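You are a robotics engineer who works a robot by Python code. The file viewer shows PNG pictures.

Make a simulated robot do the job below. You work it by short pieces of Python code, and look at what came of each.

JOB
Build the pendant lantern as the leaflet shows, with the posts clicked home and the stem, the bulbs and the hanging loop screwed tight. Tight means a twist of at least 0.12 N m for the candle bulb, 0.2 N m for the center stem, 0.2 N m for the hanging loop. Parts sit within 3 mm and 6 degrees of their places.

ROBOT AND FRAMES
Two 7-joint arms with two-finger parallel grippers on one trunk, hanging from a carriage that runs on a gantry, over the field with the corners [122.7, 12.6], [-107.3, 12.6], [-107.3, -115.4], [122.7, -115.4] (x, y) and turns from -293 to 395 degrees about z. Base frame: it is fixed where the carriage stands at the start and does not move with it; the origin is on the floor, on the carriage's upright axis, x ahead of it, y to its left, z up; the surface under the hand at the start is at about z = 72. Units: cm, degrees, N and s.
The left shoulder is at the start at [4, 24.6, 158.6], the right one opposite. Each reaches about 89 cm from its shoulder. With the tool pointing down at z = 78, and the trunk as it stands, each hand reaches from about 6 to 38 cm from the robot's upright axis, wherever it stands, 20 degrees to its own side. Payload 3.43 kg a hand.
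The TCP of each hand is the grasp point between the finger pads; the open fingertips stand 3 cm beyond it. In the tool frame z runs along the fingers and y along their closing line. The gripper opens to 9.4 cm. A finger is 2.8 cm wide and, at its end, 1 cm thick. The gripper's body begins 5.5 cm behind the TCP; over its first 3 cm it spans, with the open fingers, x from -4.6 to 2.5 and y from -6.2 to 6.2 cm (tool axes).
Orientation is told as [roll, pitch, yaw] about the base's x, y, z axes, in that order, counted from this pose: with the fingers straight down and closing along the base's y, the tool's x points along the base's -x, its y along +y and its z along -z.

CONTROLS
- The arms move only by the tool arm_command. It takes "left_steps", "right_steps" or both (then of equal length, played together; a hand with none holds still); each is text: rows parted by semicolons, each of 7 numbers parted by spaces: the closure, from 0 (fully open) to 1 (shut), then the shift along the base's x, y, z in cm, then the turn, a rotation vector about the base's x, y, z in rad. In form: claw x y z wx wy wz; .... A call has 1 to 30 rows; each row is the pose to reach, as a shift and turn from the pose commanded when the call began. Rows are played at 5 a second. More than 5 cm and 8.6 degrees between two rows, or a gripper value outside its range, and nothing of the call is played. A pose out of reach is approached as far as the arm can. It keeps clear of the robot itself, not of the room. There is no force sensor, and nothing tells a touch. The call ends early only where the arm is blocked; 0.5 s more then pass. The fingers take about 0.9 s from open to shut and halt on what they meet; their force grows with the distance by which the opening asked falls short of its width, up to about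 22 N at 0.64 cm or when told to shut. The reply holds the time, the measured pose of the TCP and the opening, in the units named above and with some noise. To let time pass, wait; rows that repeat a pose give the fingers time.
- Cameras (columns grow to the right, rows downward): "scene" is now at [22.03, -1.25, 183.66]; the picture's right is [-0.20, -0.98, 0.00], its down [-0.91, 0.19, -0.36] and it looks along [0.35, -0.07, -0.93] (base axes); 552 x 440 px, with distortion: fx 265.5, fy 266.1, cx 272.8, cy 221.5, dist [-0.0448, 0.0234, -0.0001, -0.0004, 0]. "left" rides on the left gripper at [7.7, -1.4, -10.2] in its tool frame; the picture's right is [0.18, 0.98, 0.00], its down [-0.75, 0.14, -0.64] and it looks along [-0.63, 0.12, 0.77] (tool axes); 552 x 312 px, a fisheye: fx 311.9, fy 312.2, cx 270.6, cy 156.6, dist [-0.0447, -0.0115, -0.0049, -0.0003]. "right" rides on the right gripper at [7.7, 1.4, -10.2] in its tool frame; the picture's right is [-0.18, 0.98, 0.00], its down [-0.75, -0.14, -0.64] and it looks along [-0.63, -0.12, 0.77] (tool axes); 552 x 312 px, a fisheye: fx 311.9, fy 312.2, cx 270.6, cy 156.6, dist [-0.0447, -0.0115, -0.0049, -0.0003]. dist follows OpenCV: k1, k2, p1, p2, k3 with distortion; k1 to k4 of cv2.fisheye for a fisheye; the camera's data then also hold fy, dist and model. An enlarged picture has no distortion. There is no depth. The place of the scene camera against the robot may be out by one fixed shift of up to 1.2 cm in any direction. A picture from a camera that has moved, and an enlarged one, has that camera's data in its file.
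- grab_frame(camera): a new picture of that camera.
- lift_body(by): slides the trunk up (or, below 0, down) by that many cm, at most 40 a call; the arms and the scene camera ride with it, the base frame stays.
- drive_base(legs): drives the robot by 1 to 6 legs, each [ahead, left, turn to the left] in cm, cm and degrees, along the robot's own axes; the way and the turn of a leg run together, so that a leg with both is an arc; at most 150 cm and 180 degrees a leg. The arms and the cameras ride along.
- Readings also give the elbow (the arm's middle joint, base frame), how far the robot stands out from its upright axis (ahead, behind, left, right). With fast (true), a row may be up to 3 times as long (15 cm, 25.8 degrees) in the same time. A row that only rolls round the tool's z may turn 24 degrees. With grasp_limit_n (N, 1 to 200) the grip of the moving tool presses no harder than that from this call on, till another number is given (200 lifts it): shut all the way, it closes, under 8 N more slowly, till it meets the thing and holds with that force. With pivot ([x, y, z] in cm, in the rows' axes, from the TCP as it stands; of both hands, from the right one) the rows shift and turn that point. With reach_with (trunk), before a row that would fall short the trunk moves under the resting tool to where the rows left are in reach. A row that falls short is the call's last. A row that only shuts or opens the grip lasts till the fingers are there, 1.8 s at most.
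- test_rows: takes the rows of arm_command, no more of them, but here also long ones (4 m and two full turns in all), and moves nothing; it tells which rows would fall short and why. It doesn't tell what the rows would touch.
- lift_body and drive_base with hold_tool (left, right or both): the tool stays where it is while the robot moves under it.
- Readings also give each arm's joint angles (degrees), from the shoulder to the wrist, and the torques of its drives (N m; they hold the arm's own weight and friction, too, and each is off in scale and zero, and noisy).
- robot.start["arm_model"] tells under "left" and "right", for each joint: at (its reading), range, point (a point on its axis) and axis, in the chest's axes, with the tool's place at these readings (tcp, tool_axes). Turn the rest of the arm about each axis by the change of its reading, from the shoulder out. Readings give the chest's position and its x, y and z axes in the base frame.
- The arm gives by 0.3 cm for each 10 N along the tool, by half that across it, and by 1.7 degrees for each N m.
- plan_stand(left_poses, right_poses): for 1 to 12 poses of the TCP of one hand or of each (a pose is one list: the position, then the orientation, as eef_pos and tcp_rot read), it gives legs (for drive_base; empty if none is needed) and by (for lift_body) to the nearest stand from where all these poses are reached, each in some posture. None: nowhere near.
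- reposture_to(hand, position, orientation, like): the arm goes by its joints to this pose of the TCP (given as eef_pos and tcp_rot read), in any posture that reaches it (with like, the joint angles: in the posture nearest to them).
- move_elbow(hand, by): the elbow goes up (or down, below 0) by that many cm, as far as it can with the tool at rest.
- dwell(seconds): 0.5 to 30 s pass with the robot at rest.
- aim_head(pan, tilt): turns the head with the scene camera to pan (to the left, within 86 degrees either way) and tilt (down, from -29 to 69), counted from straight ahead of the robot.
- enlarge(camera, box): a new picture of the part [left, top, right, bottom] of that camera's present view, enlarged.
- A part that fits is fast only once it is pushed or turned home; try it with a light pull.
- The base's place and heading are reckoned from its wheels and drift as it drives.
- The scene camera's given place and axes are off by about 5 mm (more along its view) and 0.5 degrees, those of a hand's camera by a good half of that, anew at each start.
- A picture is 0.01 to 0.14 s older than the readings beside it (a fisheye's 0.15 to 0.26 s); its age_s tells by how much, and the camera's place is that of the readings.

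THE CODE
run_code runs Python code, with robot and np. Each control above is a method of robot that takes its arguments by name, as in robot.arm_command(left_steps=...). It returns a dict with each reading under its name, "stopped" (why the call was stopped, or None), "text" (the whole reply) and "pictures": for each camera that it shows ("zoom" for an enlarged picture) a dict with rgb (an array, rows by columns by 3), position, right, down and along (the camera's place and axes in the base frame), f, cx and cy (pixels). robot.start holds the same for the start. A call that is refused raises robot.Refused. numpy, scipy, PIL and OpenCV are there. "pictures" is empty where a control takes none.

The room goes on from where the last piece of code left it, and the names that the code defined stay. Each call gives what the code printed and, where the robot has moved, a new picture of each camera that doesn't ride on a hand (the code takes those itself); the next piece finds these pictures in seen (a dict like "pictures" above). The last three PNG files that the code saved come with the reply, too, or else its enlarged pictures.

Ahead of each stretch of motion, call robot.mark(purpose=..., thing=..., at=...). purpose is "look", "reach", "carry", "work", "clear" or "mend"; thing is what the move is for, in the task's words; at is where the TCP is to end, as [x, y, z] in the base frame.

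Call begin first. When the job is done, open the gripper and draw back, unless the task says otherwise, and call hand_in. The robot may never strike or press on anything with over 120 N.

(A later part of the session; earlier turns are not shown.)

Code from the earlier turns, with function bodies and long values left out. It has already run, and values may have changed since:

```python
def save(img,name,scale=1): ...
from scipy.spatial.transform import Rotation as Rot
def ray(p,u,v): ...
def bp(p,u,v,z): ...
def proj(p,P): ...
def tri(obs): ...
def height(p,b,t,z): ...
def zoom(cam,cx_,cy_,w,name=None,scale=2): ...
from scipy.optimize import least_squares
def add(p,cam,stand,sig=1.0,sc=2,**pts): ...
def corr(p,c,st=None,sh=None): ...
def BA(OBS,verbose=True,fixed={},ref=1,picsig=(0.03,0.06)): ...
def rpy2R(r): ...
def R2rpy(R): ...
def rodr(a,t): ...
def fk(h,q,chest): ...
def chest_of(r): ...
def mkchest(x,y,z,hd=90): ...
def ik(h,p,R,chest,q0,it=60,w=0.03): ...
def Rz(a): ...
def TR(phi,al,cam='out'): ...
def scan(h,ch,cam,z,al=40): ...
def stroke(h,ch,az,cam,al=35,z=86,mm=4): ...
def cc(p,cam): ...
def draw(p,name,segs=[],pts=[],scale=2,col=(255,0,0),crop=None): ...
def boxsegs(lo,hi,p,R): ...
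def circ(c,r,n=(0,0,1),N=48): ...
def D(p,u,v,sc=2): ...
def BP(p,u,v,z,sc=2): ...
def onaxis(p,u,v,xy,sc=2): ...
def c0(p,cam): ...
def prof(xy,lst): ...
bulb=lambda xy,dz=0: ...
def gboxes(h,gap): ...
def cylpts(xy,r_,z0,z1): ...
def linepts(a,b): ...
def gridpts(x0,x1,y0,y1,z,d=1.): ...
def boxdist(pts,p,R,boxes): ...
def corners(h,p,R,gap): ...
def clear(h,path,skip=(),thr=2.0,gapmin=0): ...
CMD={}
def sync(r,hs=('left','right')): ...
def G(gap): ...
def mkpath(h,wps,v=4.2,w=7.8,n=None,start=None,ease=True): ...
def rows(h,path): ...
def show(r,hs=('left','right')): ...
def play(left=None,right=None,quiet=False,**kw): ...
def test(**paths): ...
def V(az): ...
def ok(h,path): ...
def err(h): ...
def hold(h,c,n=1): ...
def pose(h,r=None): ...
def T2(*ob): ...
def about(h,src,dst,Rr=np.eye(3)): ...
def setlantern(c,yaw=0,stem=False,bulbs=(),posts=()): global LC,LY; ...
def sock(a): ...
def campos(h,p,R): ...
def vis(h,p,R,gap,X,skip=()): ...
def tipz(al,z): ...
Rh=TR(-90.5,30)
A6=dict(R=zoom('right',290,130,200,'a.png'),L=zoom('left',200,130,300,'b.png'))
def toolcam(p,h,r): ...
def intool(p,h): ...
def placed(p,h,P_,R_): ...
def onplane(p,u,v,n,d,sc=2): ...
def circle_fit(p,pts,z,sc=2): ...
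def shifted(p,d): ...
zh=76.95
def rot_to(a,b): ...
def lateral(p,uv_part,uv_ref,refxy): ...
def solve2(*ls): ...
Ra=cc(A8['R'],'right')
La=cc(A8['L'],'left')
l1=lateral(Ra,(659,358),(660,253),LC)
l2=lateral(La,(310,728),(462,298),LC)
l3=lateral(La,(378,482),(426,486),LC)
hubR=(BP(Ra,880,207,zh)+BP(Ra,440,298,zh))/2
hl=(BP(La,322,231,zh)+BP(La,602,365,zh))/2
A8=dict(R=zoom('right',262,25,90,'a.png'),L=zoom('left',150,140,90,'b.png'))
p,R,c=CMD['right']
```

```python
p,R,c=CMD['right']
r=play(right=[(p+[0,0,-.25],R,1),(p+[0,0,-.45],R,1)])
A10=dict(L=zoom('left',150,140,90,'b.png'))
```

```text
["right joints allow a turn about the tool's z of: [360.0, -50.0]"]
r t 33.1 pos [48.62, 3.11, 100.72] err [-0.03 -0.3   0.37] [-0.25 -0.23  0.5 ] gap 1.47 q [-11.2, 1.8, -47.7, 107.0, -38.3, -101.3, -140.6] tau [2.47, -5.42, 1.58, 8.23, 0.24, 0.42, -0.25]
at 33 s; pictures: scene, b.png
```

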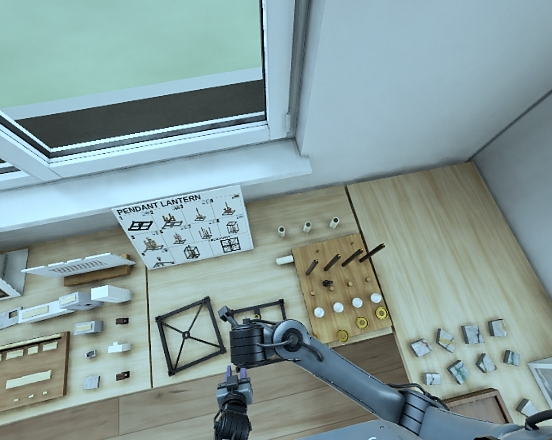

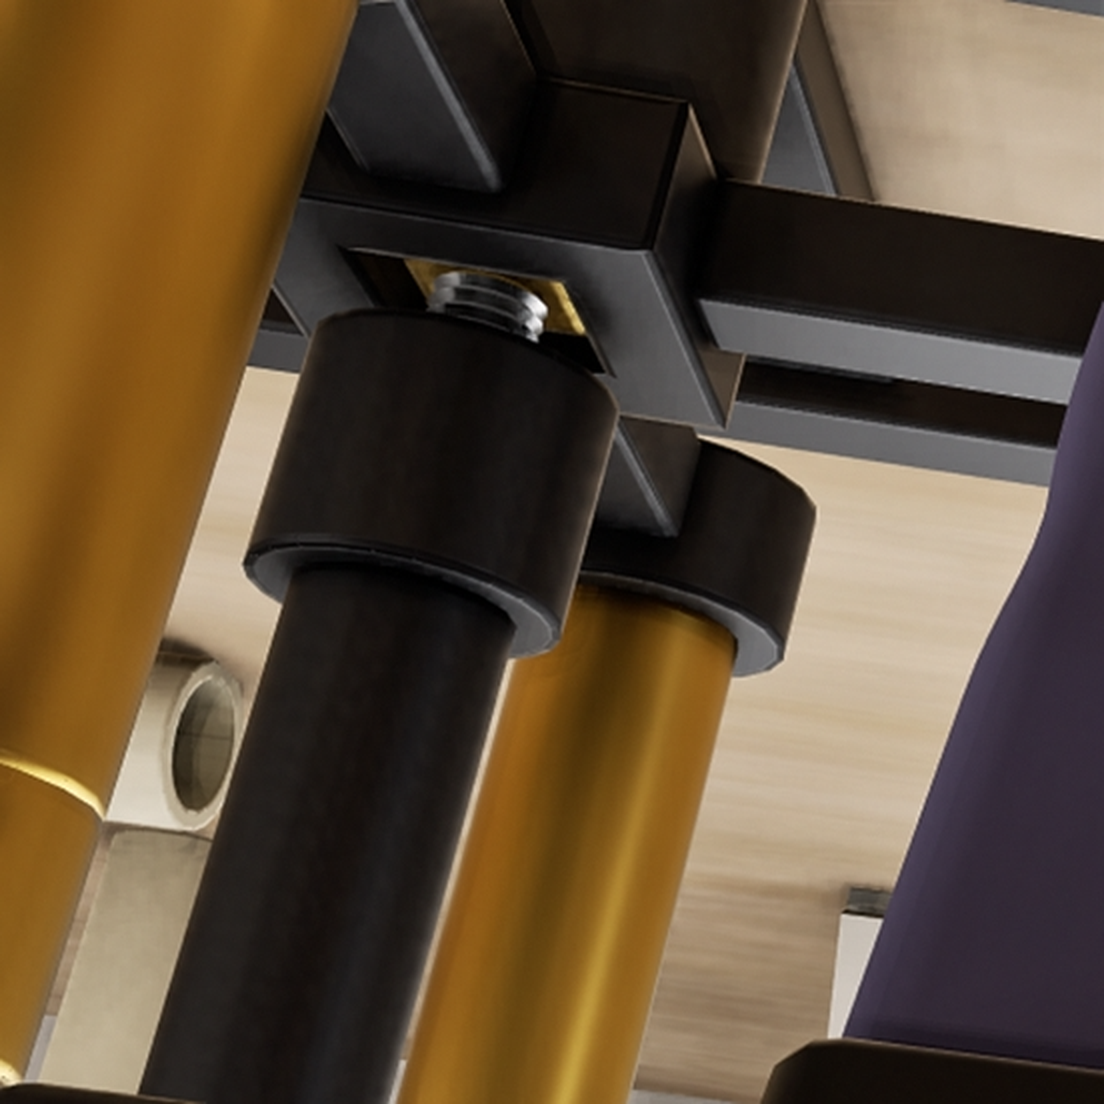

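```python
def pnp(p,pts,sc=2,prior=(1,1,1,.3,.3,1)):
    X=np.array([x for x,_ in pts],float);uv=(np.array([u for _,u in pts],float)+.5)/sc-.5;c=X.mean(0)
    f=lambda x:np.r_[(np.atleast_2d(proj(p,(X-c)@Rot.from_rotvec(np.radians(x[3:])).as_matrix().T+c+x[:3]))-uv).ravel(),x/np.array(prior)]
    s=least_squares(f,np.zeros(6));print('shift',s.x[:3],'rot',s.x[3:],'res',s.fun[:-6].round(1));return s.x
def lp(x,y,z): return np.r_[LC+Rz(LY)[:2,:2]@np.array([x,y]),z]
A10['W']=zoom('left',200,130,300,'b.png')
La=placed(A6['L'],'left',*CMD['left'][:2])
x=pnp(La,[(lp(-9.5,-9.5,74.35),(905,260)),(lp(-9.5,9.5,74.35),(802,636)),(lp(0,0,78.35),(445,588)),(lp(0,-5.8,83.6),(262,742)),(lp(5.8,0,83.6),(101,773))])
print(CMD['left'][0],lp(-9.5,-4.75,73))
draw(shifted(La,-x[:3]),'a.png',[[lp(a,-8.6,z),lp(a,8.6,z)] for a in(-10.1,-8.9) for z in(72.35,73.5)]+[[lp(-8.6,-10.1,z),lp(8.6,-10.1,z)] for z in(72.35,73.5)]+prof(sock(270),[(75.8,1.3),(76.95,1.3),(83.6,.9)]))
```

```text
shift [-0.16 -0.02 -0.09] rot [-0.33  0.16 -0.01] res [ 1.  -1.1 -1.   0.6 -2.7  3.1  0.2 -0.3  1.6 -1.3]
[39.04 -6.3  81.6 ] [39.04 -1.52 73.  ]
at 33 s; pictures: b.png, a.png
```

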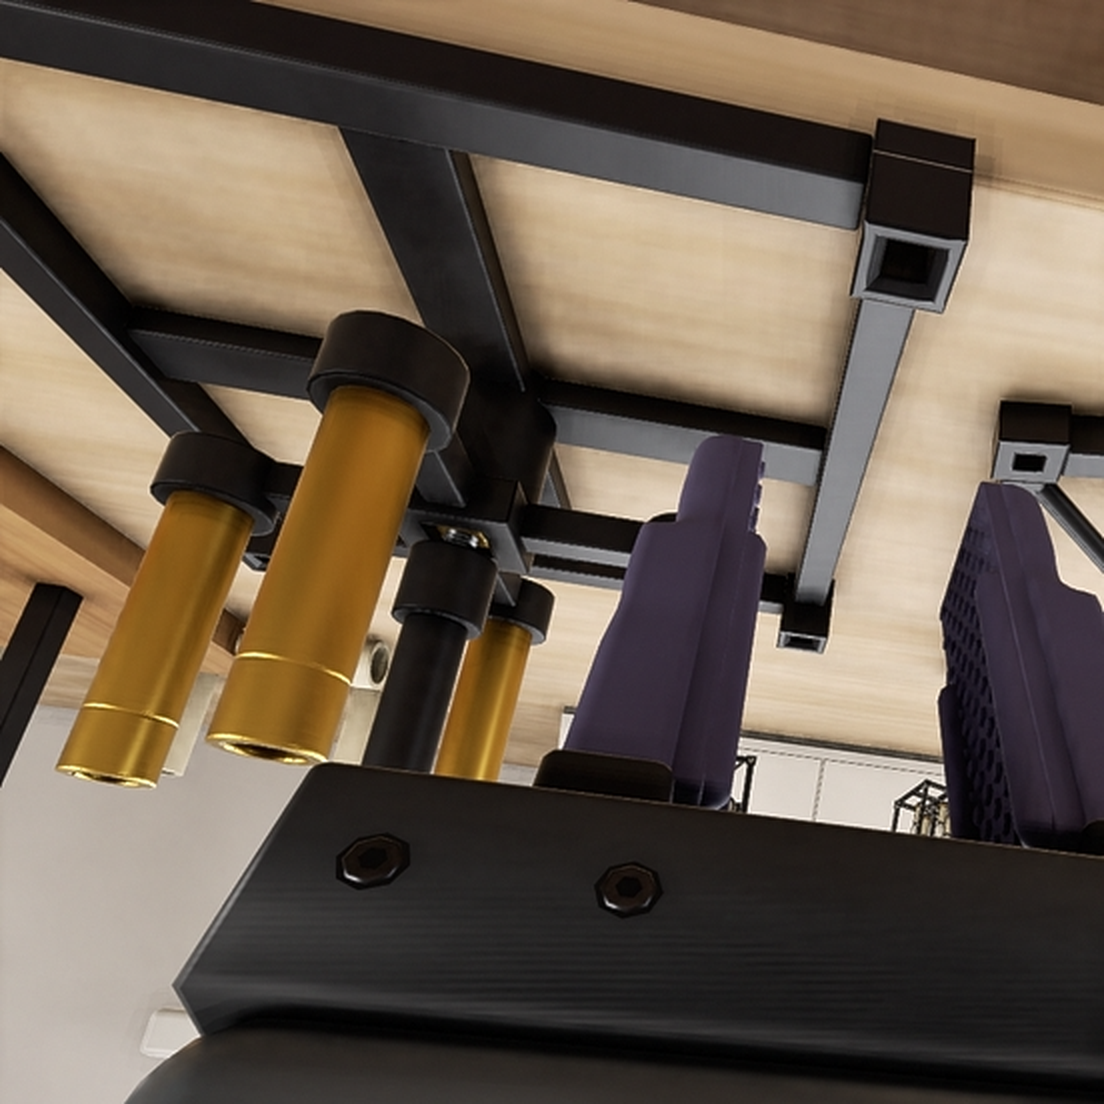

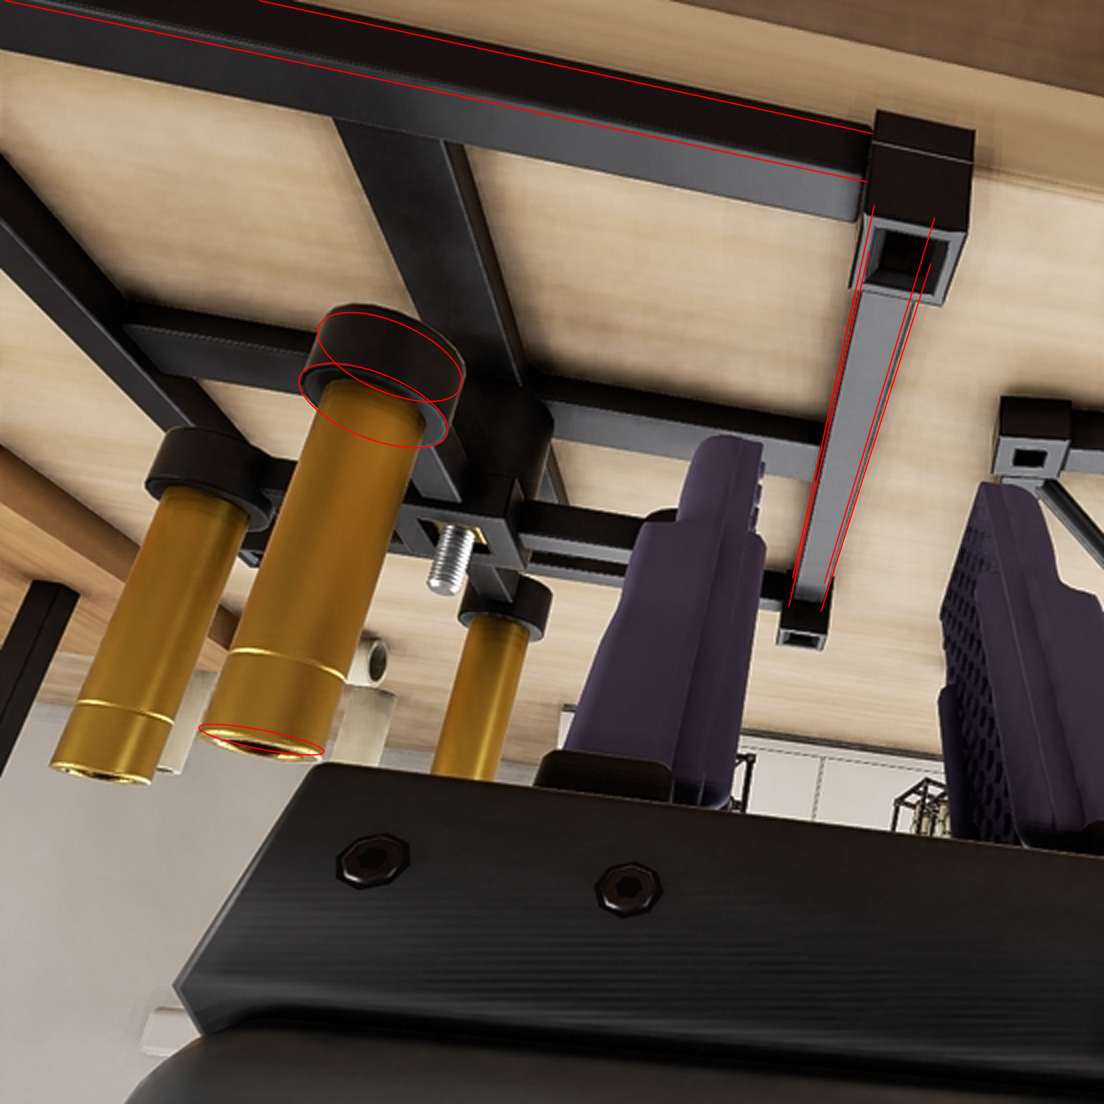

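```python
robot.mark(purpose='reach',thing='base frame (hold it)',at=[38.9,-3.1,75.8])
pl=mkpath('left',[([38.88,-3.1,75.8],Rh,G(3.0))],v=3);pl+=[(pl[-1][0],Rh,1.)]
r=play(left=pl)
A11=dict(L=zoom('left',130,170,110,'a.png'))
def turn(h,ang,axis_xy=None,dz=0,step=22,c=None):
    p,R,c0_=CMD[h];c=c0_ if c is None else c;ax=p.copy()
    if axis_xy is not None: ax[:2]=axis_xy
    n=int(np.ceil(abs(ang)/step+.5));wt=np.ones(n)
    if n>2:wt[0]=wt[-1]=.75
    u=np.cumsum(wt)/wt.sum()
    return [(ax+Rz(ang*x)@(p-ax)+[0,0,dz*x],Rz(ang*x)@R,c) for x in u]
pr=turn('right',-280,step=20);print(ok('right',pr))
```

```text
["left joints allow a turn about the tool's z of: [290.0, -150.0]"]
l t 35.3 pos [39.16, -3.15, 75.65] err [ 0.28 -0.05 -0.15] [-0.2  0.   0. ] gap 1.17 q [-22.8, 18.4, -58.0, 70.4, 37.6, -20.1, 37.1] tau [-1.78, 0.7, -0.91, 4.29, 1.6, 0.73, 0.07]
every row is in reach
at 35 s; pictures: scene, a.png
```

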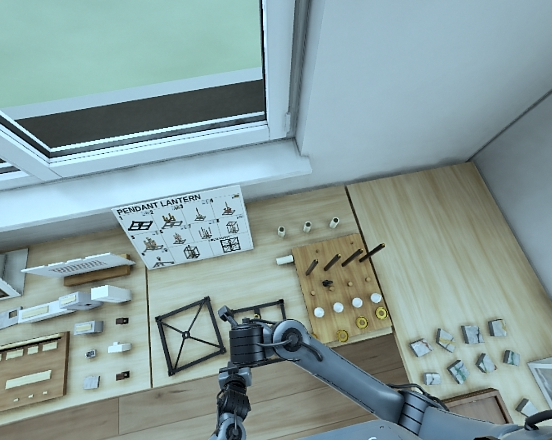

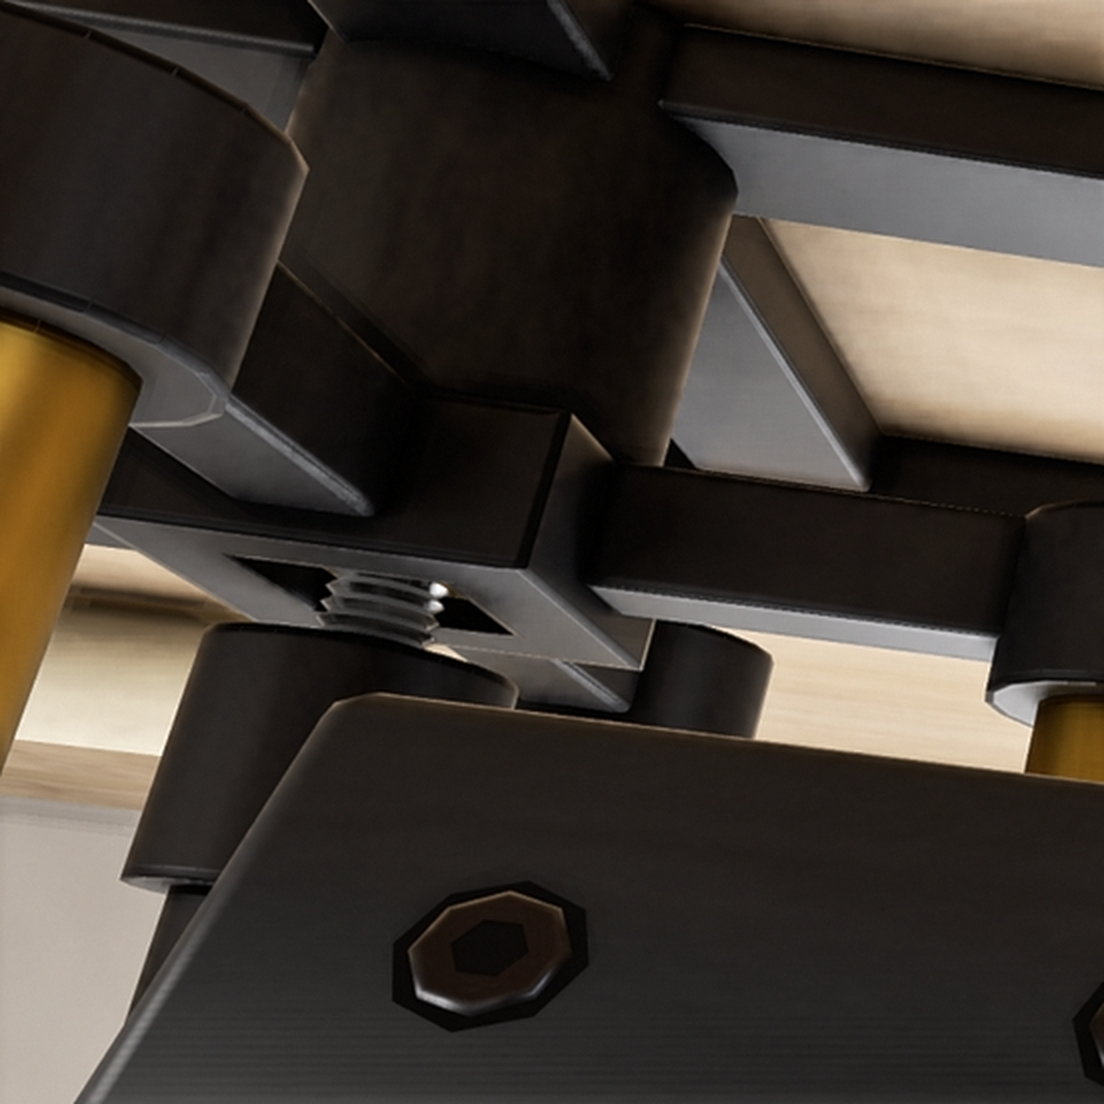

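```python
robot.mark(purpose='work',thing='center stem (screw in)',at=list(CMD['right'][0]))
p,R,c=CMD['left']
try:
    r=play(right=pr,left=[(p+[.12,0,0],R,1)])
except robot.Refused as e: print(e)
A12=dict(L=zoom('left',130,170,110,'a.png'))
```

```text
["left joints allow a turn about the tool's z of: [290.0, -150.0]", "right joints allow a turn about the tool's z of: [100.0, -330.0]"]
l t 38.7 pos [39.15, -3.13, 75.66] err [ 0.15 -0.03 -0.14] [-0.2   0.09  0.05] gap 1.17 q [-22.9, 18.5, -58.0, 70.5, 37.6, -20.3, 37.1] tau [-0.37, -1.16, -1.09, 5.44, 1.5, 1.03, -0.08]
r t 38.7 pos [48.43, 3.2, 100.67] err [-0.22 -0.21  0.32] [ 0.23 -0.01  0.5 ] gap 1.47 q [13.3, 8.4, -89.3, 103.8, 65.3, -104.4, 78.8] tau [3.66, -5.89, 2.46, 8.0, 0.04, 0.68, -0.04]
at 39 s; pictures: scene, a.png
```

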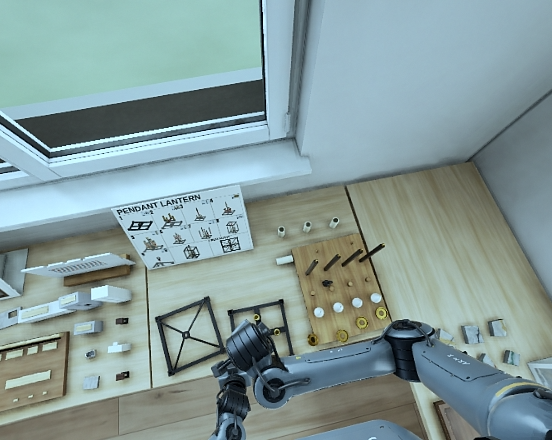

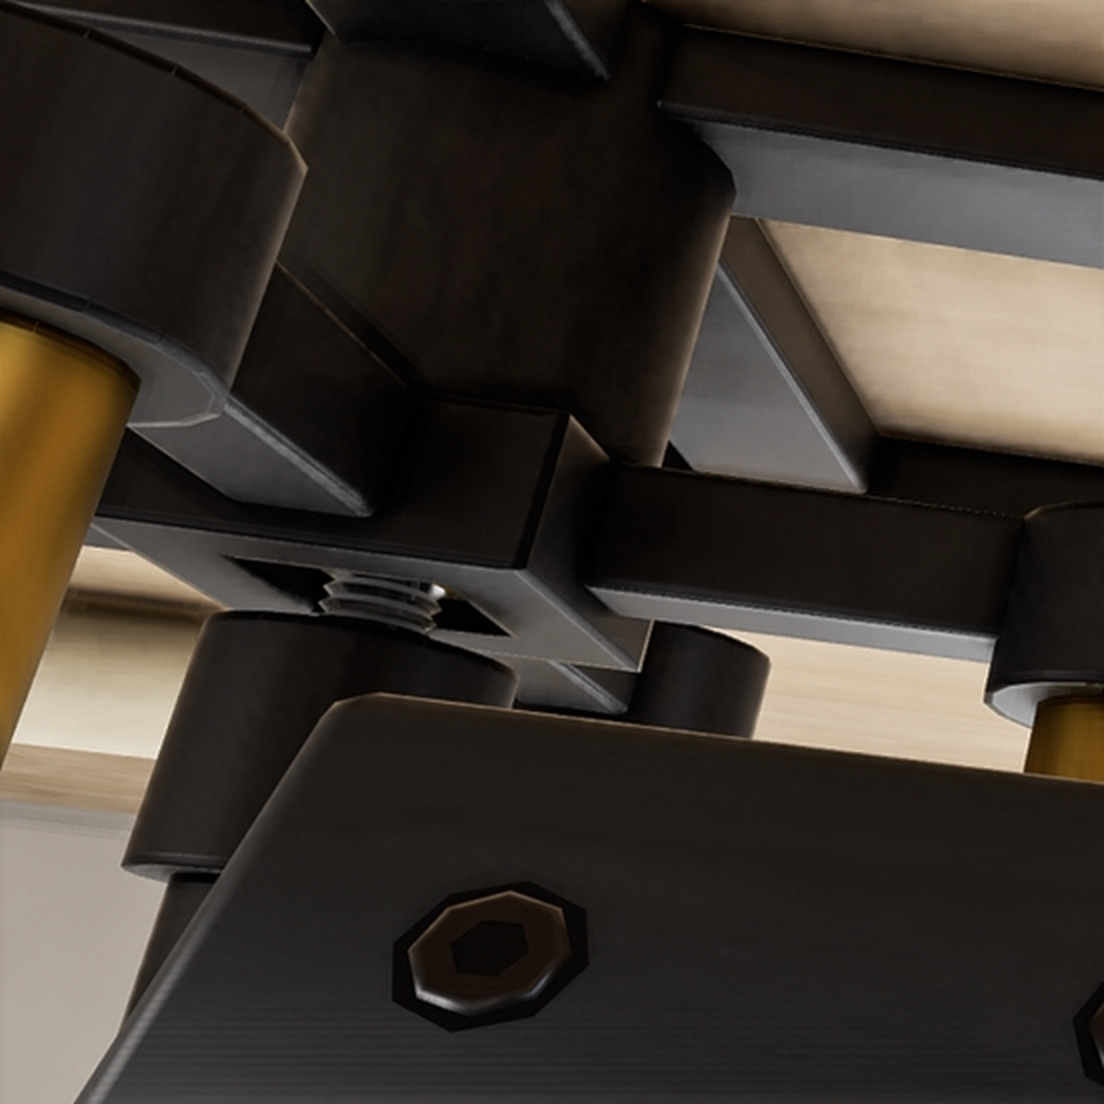

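```python
pr=turn('right',-85,step=20,dz=-.03);pr+=[(pr[-1][0],pr[-1][1],G(3.0))]
print(ok('right',pr));r=play(right=pr)
p,R,c=CMD['right'];az=np.degrees(np.arctan2(R[1,0],R[0,0]));print(az)
A13=dict(R=zoom('right',290,130,200,'a.png'),L=zoom('left',130,170,110,'b.png'))
draw(intool(A13['R'],'right'),'a.png',[circ([0,0,z],r_) for z,r_ in((-1.1,.75),(4.25,1.4),(6.7,1.4))])
```

```text
every row is in reach
["right joints allow a turn about the tool's z of: [20.0, -360.0]"]
r t 40.3 pos [48.44, 3.34, 100.42] err [-0.21 -0.07  0.1 ] [ 0.23 -0.18  0.3 ] gap 2.96 q [14.1, 7.3, -89.9, 102.0, 71.0, -105.5, 158.9] tau [3.13, -5.18, 2.9, 8.44, 0.0, -0.06, -0.11]
130.00105972808788
at 40 s; pictures: scene, b.png, a.png
```

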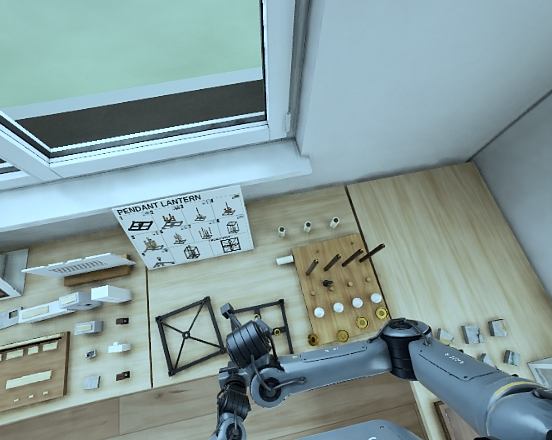

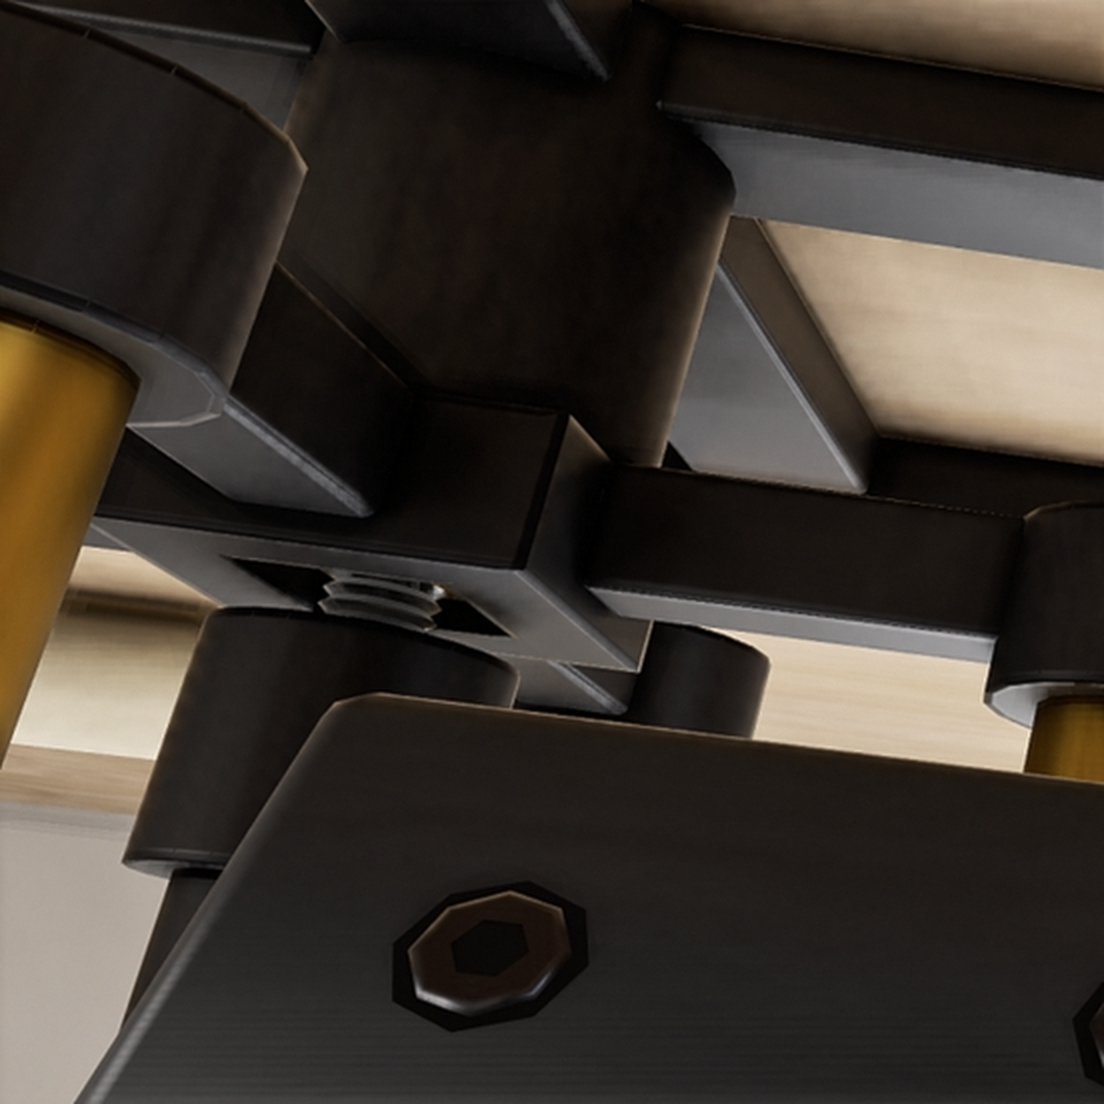

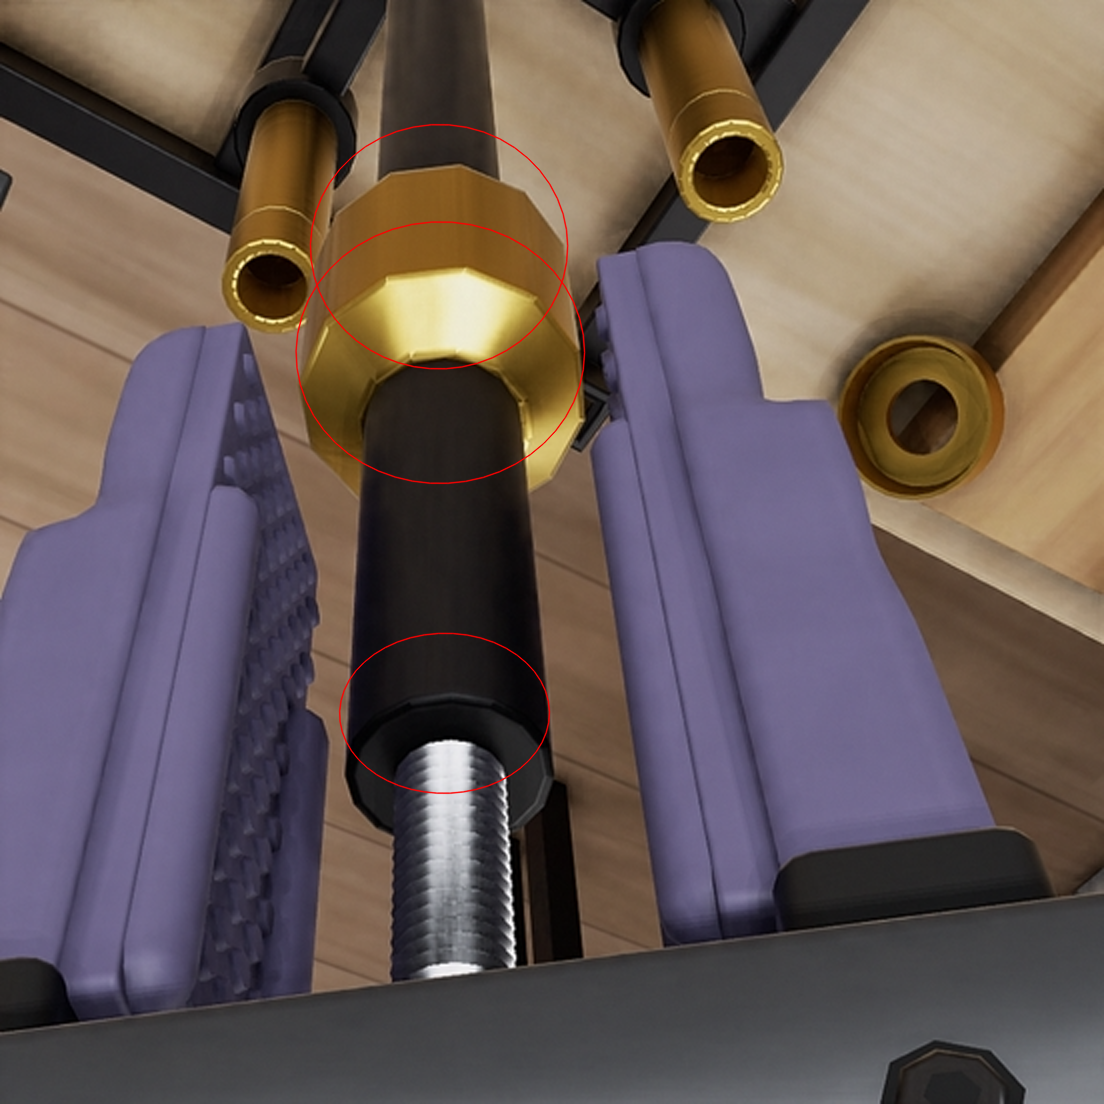

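```python
Rt=intool(A13['R'],'right');o=onplane(Rt,449,772,[0,0,1],-1.3);print(o)
p,R,c=CMD['right'];sa=p+R@np.r_[o[:2],0];print(sa)
def spin(h,az0,az1,p0,p1,c,step=22):
    n=int(np.ceil(abs(az1-az0)/step+.5));wt=np.ones(n)
    if n>2:wt[0]=wt[-1]=.75
    return [(np.array(p0)+(np.array(p1)-p0)*u,V(az0+(az1-az0)*u),c) for u in np.cumsum(wt)/wt.sum()]
sa[2]=100.3
pr=[(sa,V(-230+6),c)]+spin('right',-224,130,sa,sa,c)+[(sa,V(130),1.)]
print(ok('right',pr));r=play(right=pr)
A14=dict(R=zoom('right',290,130,200,'a.png'))
pr=spin('right',130,-230,sa,sa-[0,0,.125],1.);t=ok('right',pr);print(t)
if 'short' not in t: r=play(right=pr)
A14['L']=zoom('left',130,170,110,'b.png')
```

```text
[-0.36 -0.03 -1.3 ]
[ 48.86   3.11 100.32]
every row is in reach
["right joints allow a turn about the tool's z of: [360.0, -30.0]"]
r t 44.9 pos [48.68, 2.98, 100.33] err [-0.18 -0.13  0.03] [-0.15 -0.13  0.3 ] gap 1.47 q [-14.0, -4.5, -38.9, 103.9, -65.5, -103.5, -118.3] tau [0.81, -5.59, -0.85, 8.27, 0.1, -0.21, -0.15]
every row is in reach
["right joints allow a turn about the tool's z of: [10.0, -360.0]"]
r t 48.7 pos [48.74, 3.13, 100.26] err [-0.12  0.02  0.09] [ 0.  0. -0.] gap 1.47 q [13.2, 8.3, -89.8, 103.1, 69.9, -104.0, 160.0] tau [2.3, -6.25, 2.77, 10.02, 0.04, -0.4, -0.21]
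at 49 s; pictures: scene, a.png, b.png
```

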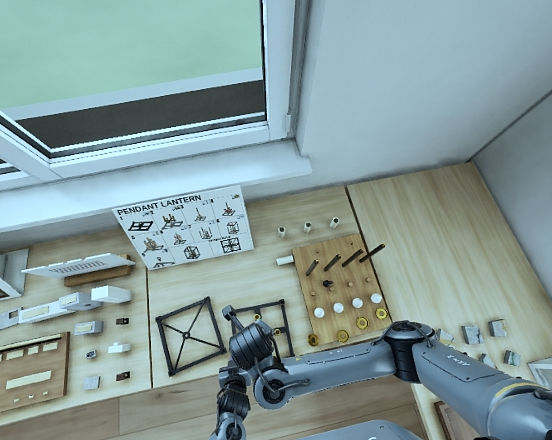

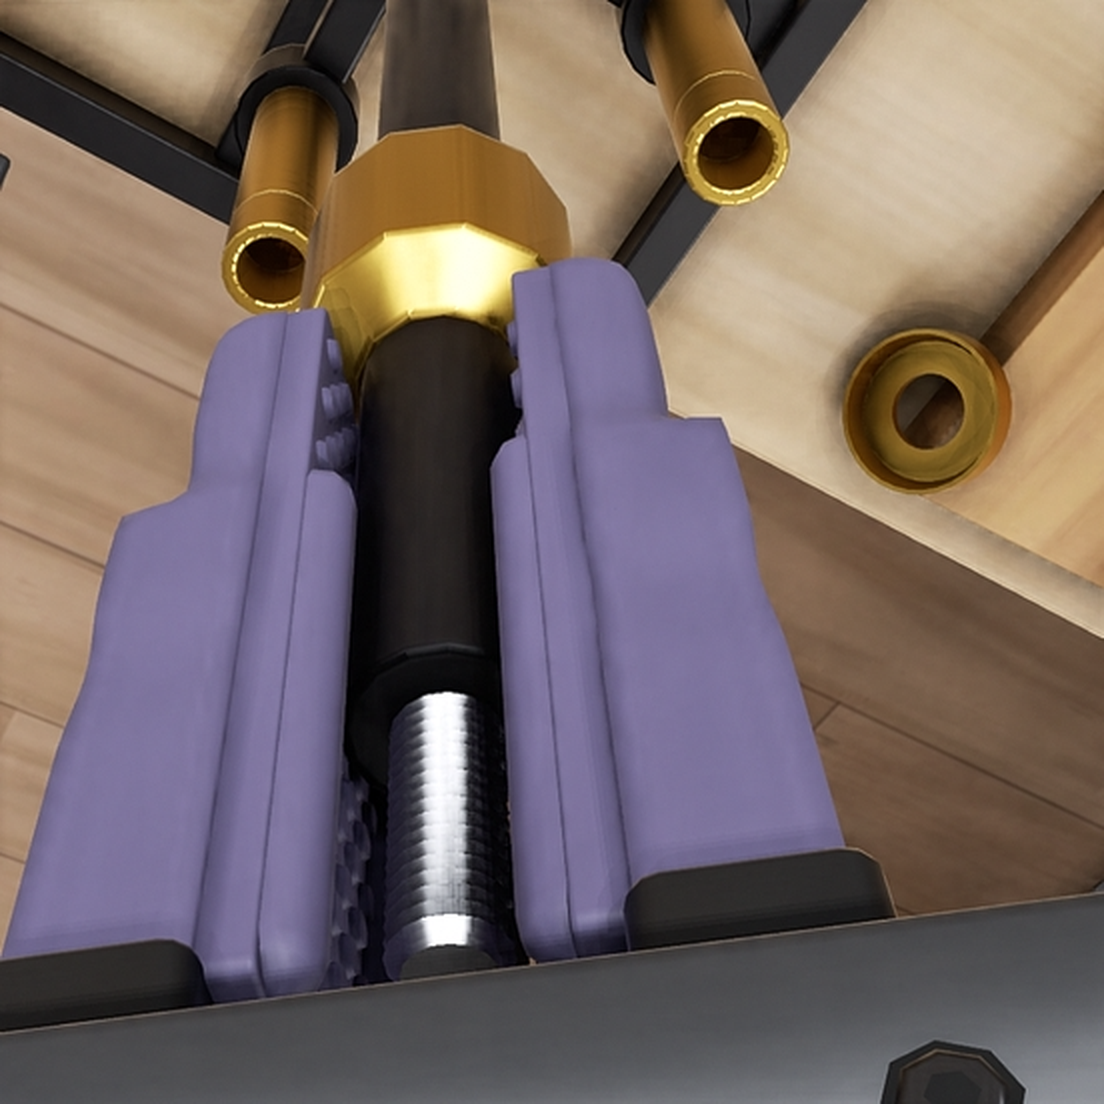

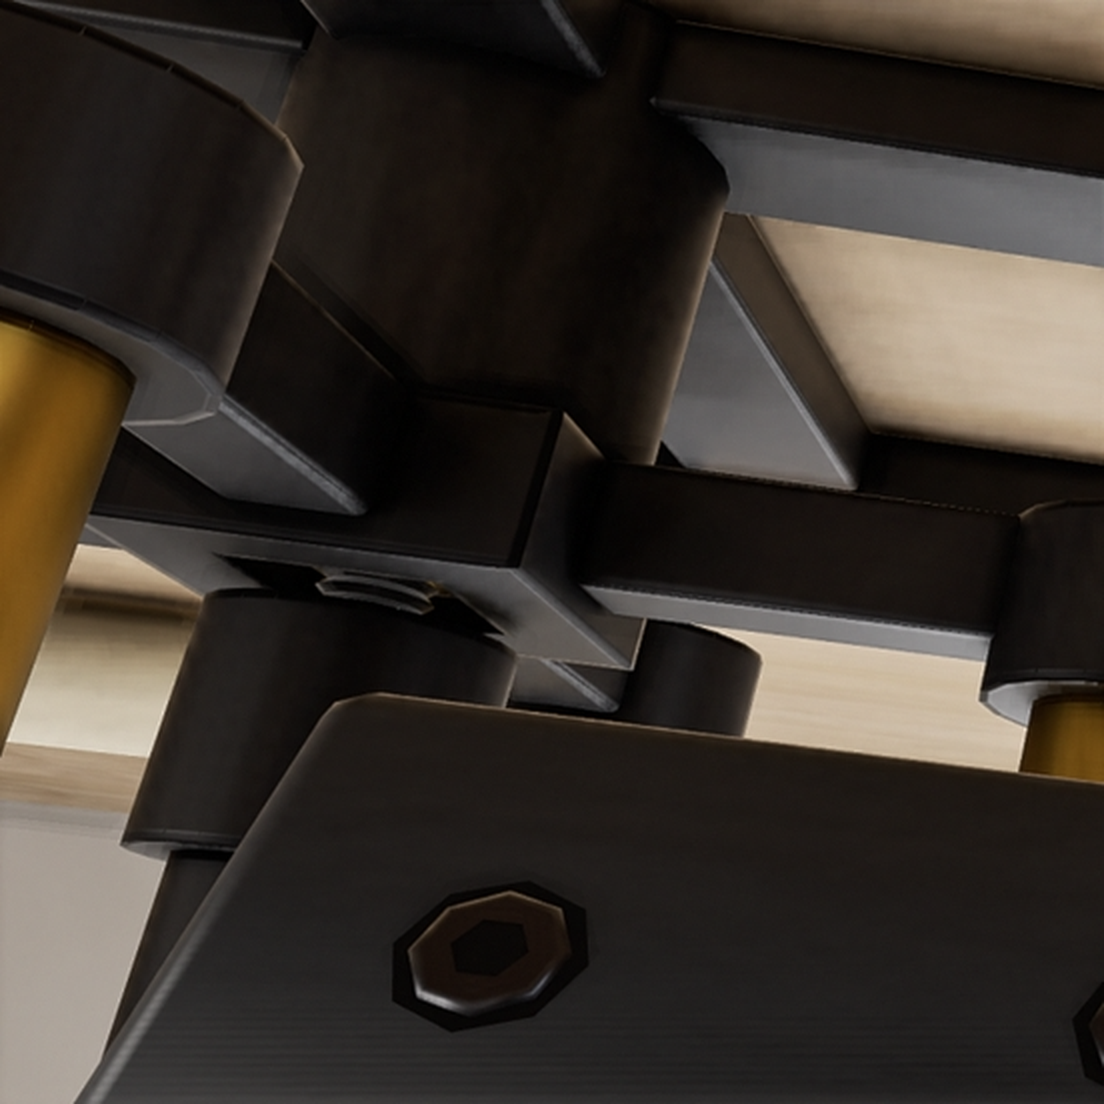

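```python
def stemstroke(ang=360,z=None):
    p=CMD['right'][0].copy();q=p.copy()
    if z is not None:q[2]=z
    pr=[(p,CMD['right'][1],G(3.0))]+spin('right',-230,130,p,q,G(3.0))+[(q,V(130),1.)]
    play(right=pr,quiet=True)
    pr=spin('right',130,130-ang,q,q-[0,0,.125*ang/360],1.);t=ok('right',pr)
    if 'short' in t: print(t);return
    return play(right=pr)
r=stemstroke()
A15=dict(L=zoom('left',130,170,110,'b.png'))
```

```text
["right joints allow a turn about the tool's z of: [360.0, -30.0]"]
["right joints allow a turn about the tool's z of: [10.0, -360.0]"]
r t 58.0 pos [48.66, 3.19, 100.25] err [-0.2   0.08  0.2 ] [ 0.14 -0.01 -0.2 ] gap 1.47 q [12.7, 8.3, -89.2, 103.1, 69.4, -103.6, 160.0] tau [2.64, -5.82, 1.81, 8.86, 0.0, -0.27, -0.1]
at 58 s; pictures: scene, b.png
```

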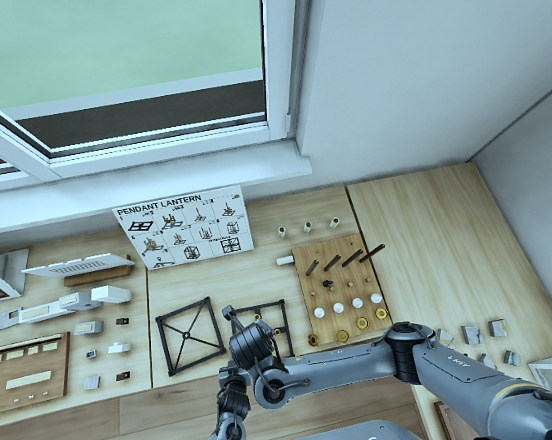

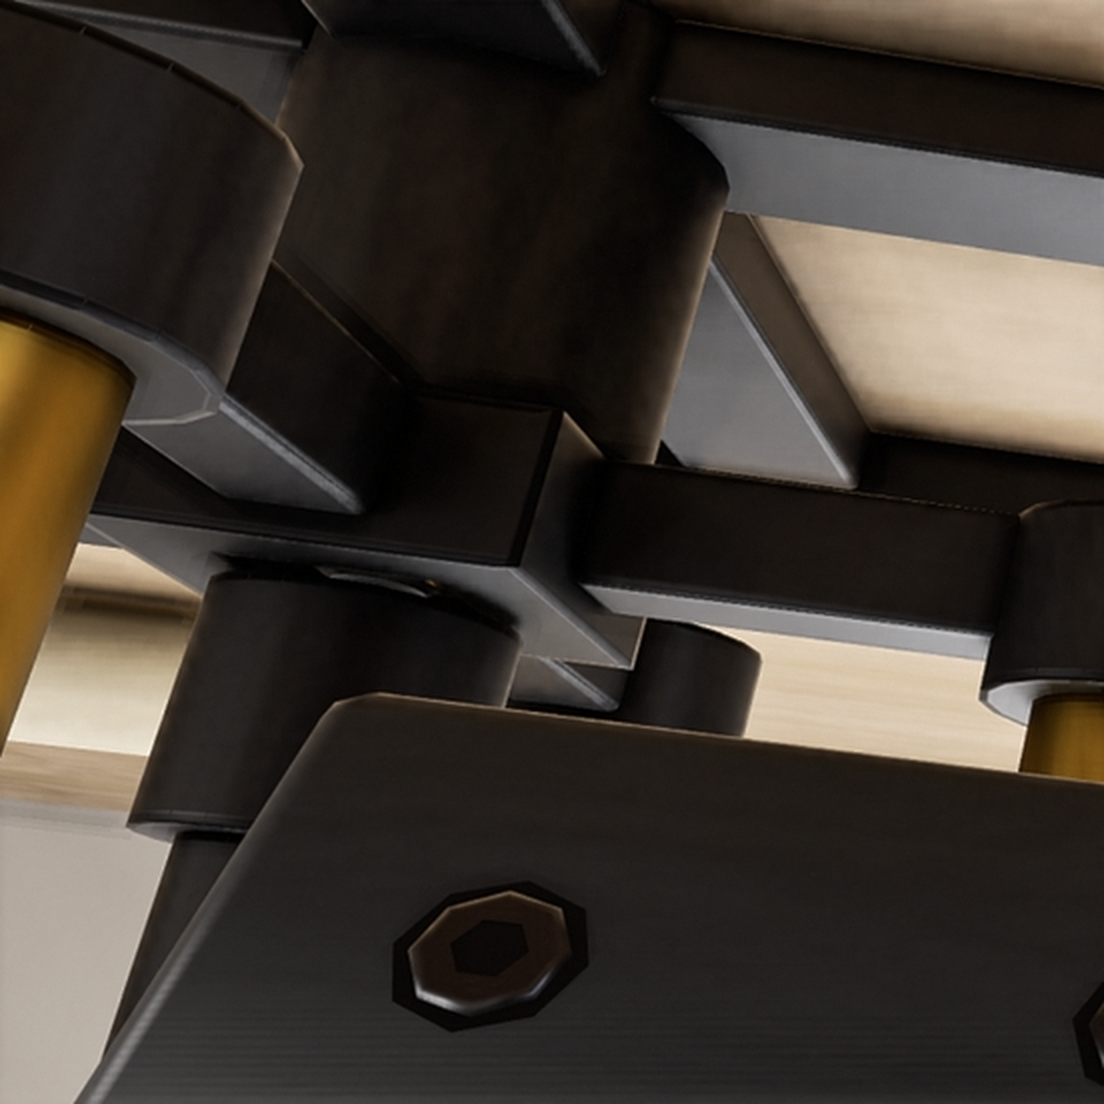

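```python
r=stemstroke(290)
A16=dict(L=zoom('left',130,170,110,'b.png'),R=zoom('right',290,130,200,'a.png'))
```

```text
["right joints allow a turn about the tool's z of: [360.0, -30.0]"]
["right joints allow a turn about the tool's z of: [90.0, -330.0]"]
r t 66.3 pos [48.76, 3.25, 99.99] err [-0.1   0.14  0.04] [ 0.   0.  -0.5] gap 1.47 q [5.1, 10.3, -79.0, 106.0, 44.7, -99.7, 105.0] tau [1.05, -4.45, 0.01, 9.28, 0.01, -1.02, 0.09]
at 66 s; pictures: scene, b.png, a.png
```

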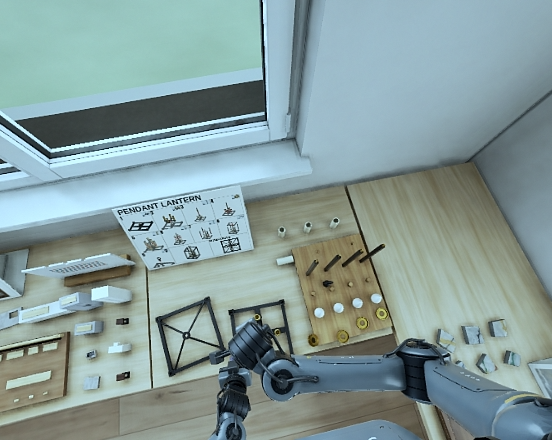

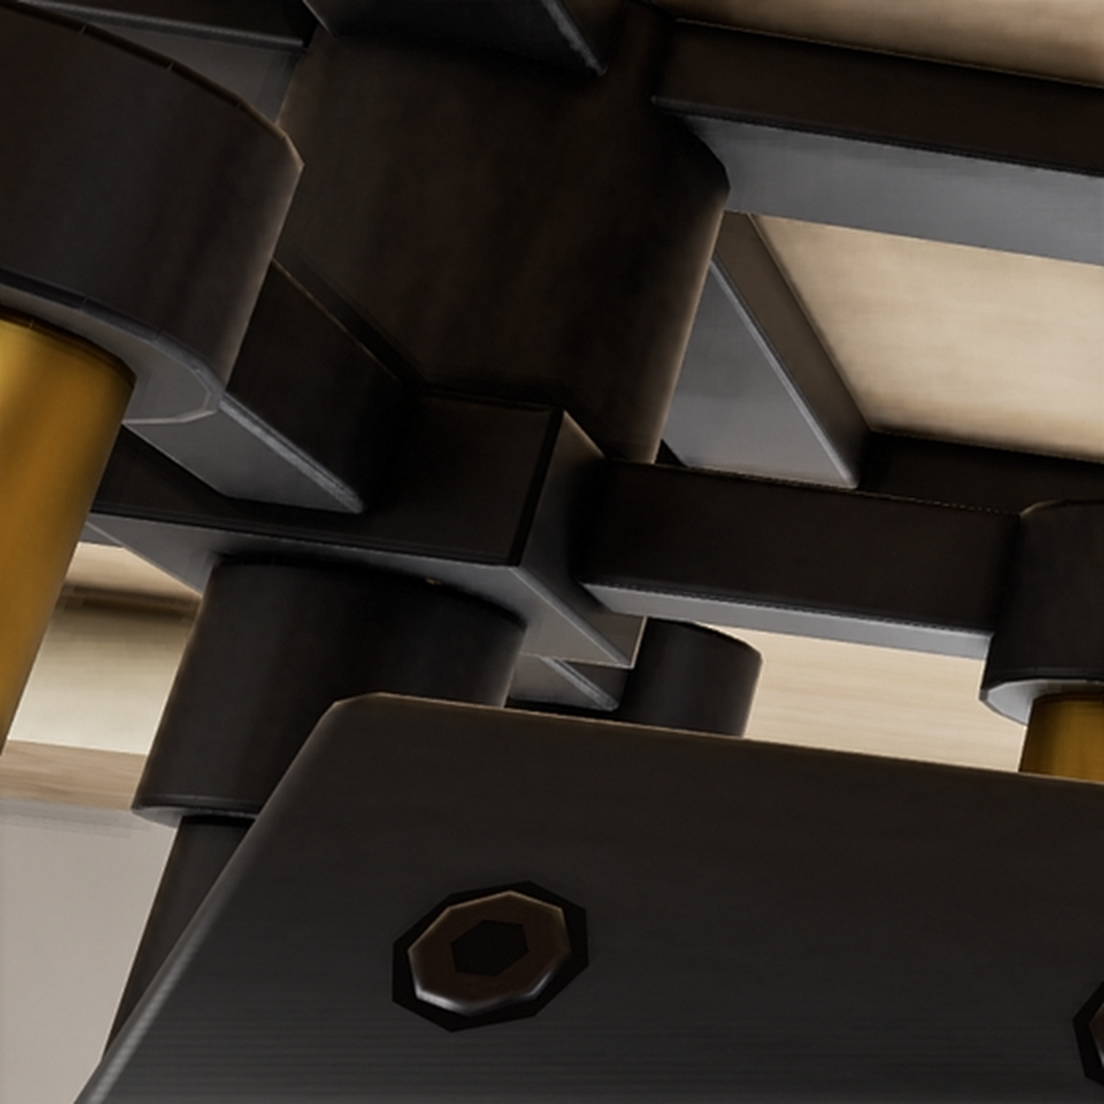

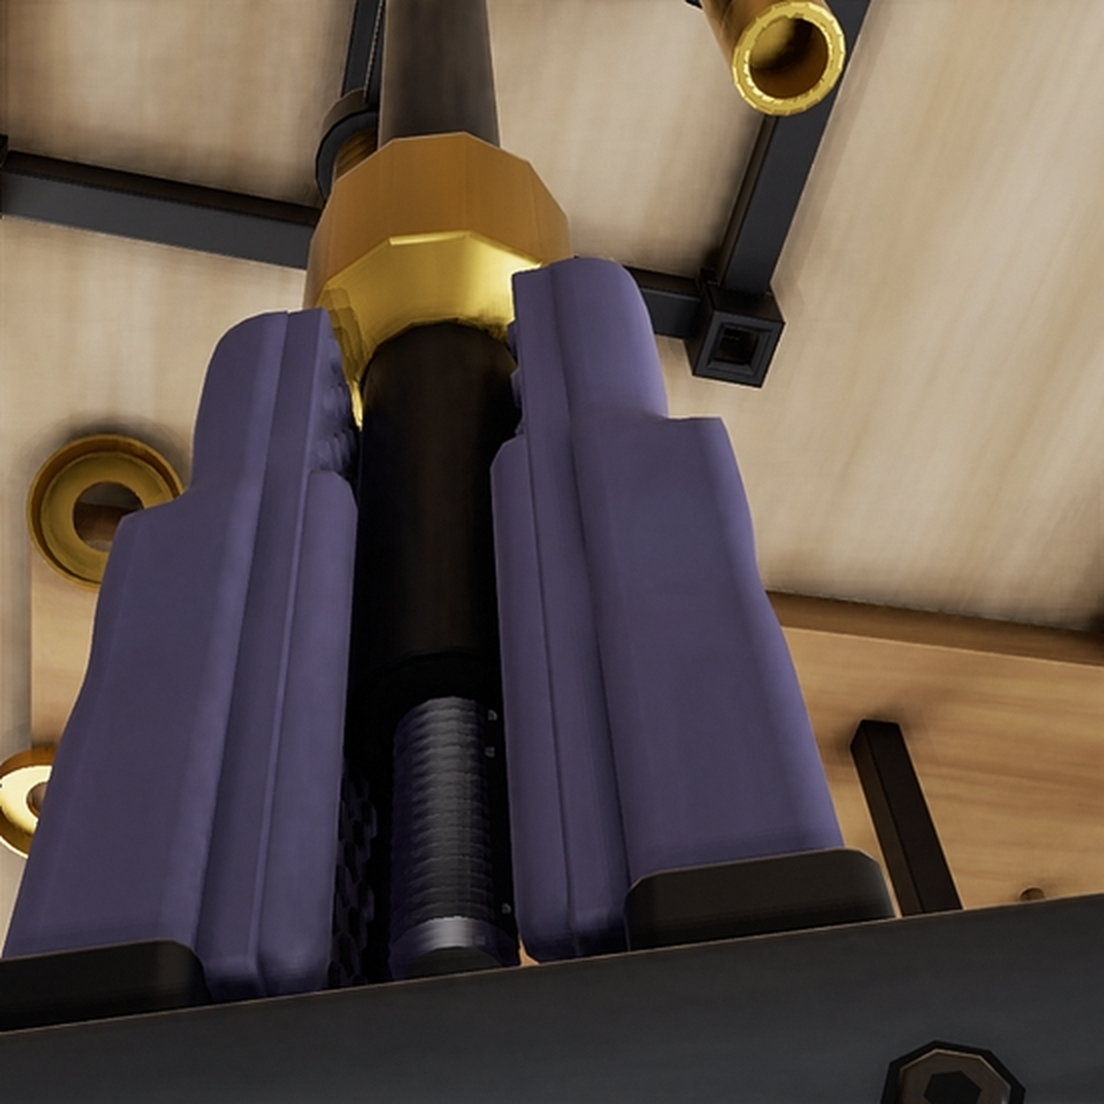

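```python
ims=[]
for i in range(3):
    r=play(right=turn('right',-23,step=12,dz=-.005))
    z=zoom('right',270,85,80);ims.append(z['rgb']);z=zoom('left',120,178,70);ims.append(z['rgb'])
    if r['right_joint torques'][6]>.25:break
save(np.concatenate([np.concatenate(ims[0::2],1),np.concatenate(ims[1::2],1)],0),'a.png')
```

```text
["right joints allow a turn about the tool's z of: [60.0, -350.0]"]
r t 67.2 pos [48.77, 3.21, 99.98] err [-0.09  0.1   0.04] [ 0.1  -0.01 -0.3 ] gap 1.47 q [7.4, 9.7, -82.3, 105.1, 53.2, -100.7, 122.7] tau [1.18, -4.93, 0.64, 9.38, 0.08, -0.94, -0.03]
["right joints allow a turn about the tool's z of: [40.0, -360.0]"]
r t 68.1 pos [48.61, 3.24, 100.07] err [-0.25  0.13  0.13] [-0.04 -0.09 -0.3 ] gap 1.47 q [9.8, 9.0, -85.5, 103.9, 61.2, -102.0, 140.8] tau [2.11, -5.28, 1.38, 9.03, 0.02, -0.31, 0.06]
["right joints allow a turn about the tool's z of: [20.0, -360.0]"]
r t 69.0 pos [48.59, 3.2, 100.07] err [-0.27  0.09  0.14] [ 0.   0.  -0.2] gap 1.47 q [12.9, 8.1, -89.5, 102.6, 70.3, -103.9, 158.4] tau [2.07, -5.51, 1.63, 8.62, 0.11, -0.59, 0.07]
at 69 s; pictures: scene, a.png
```

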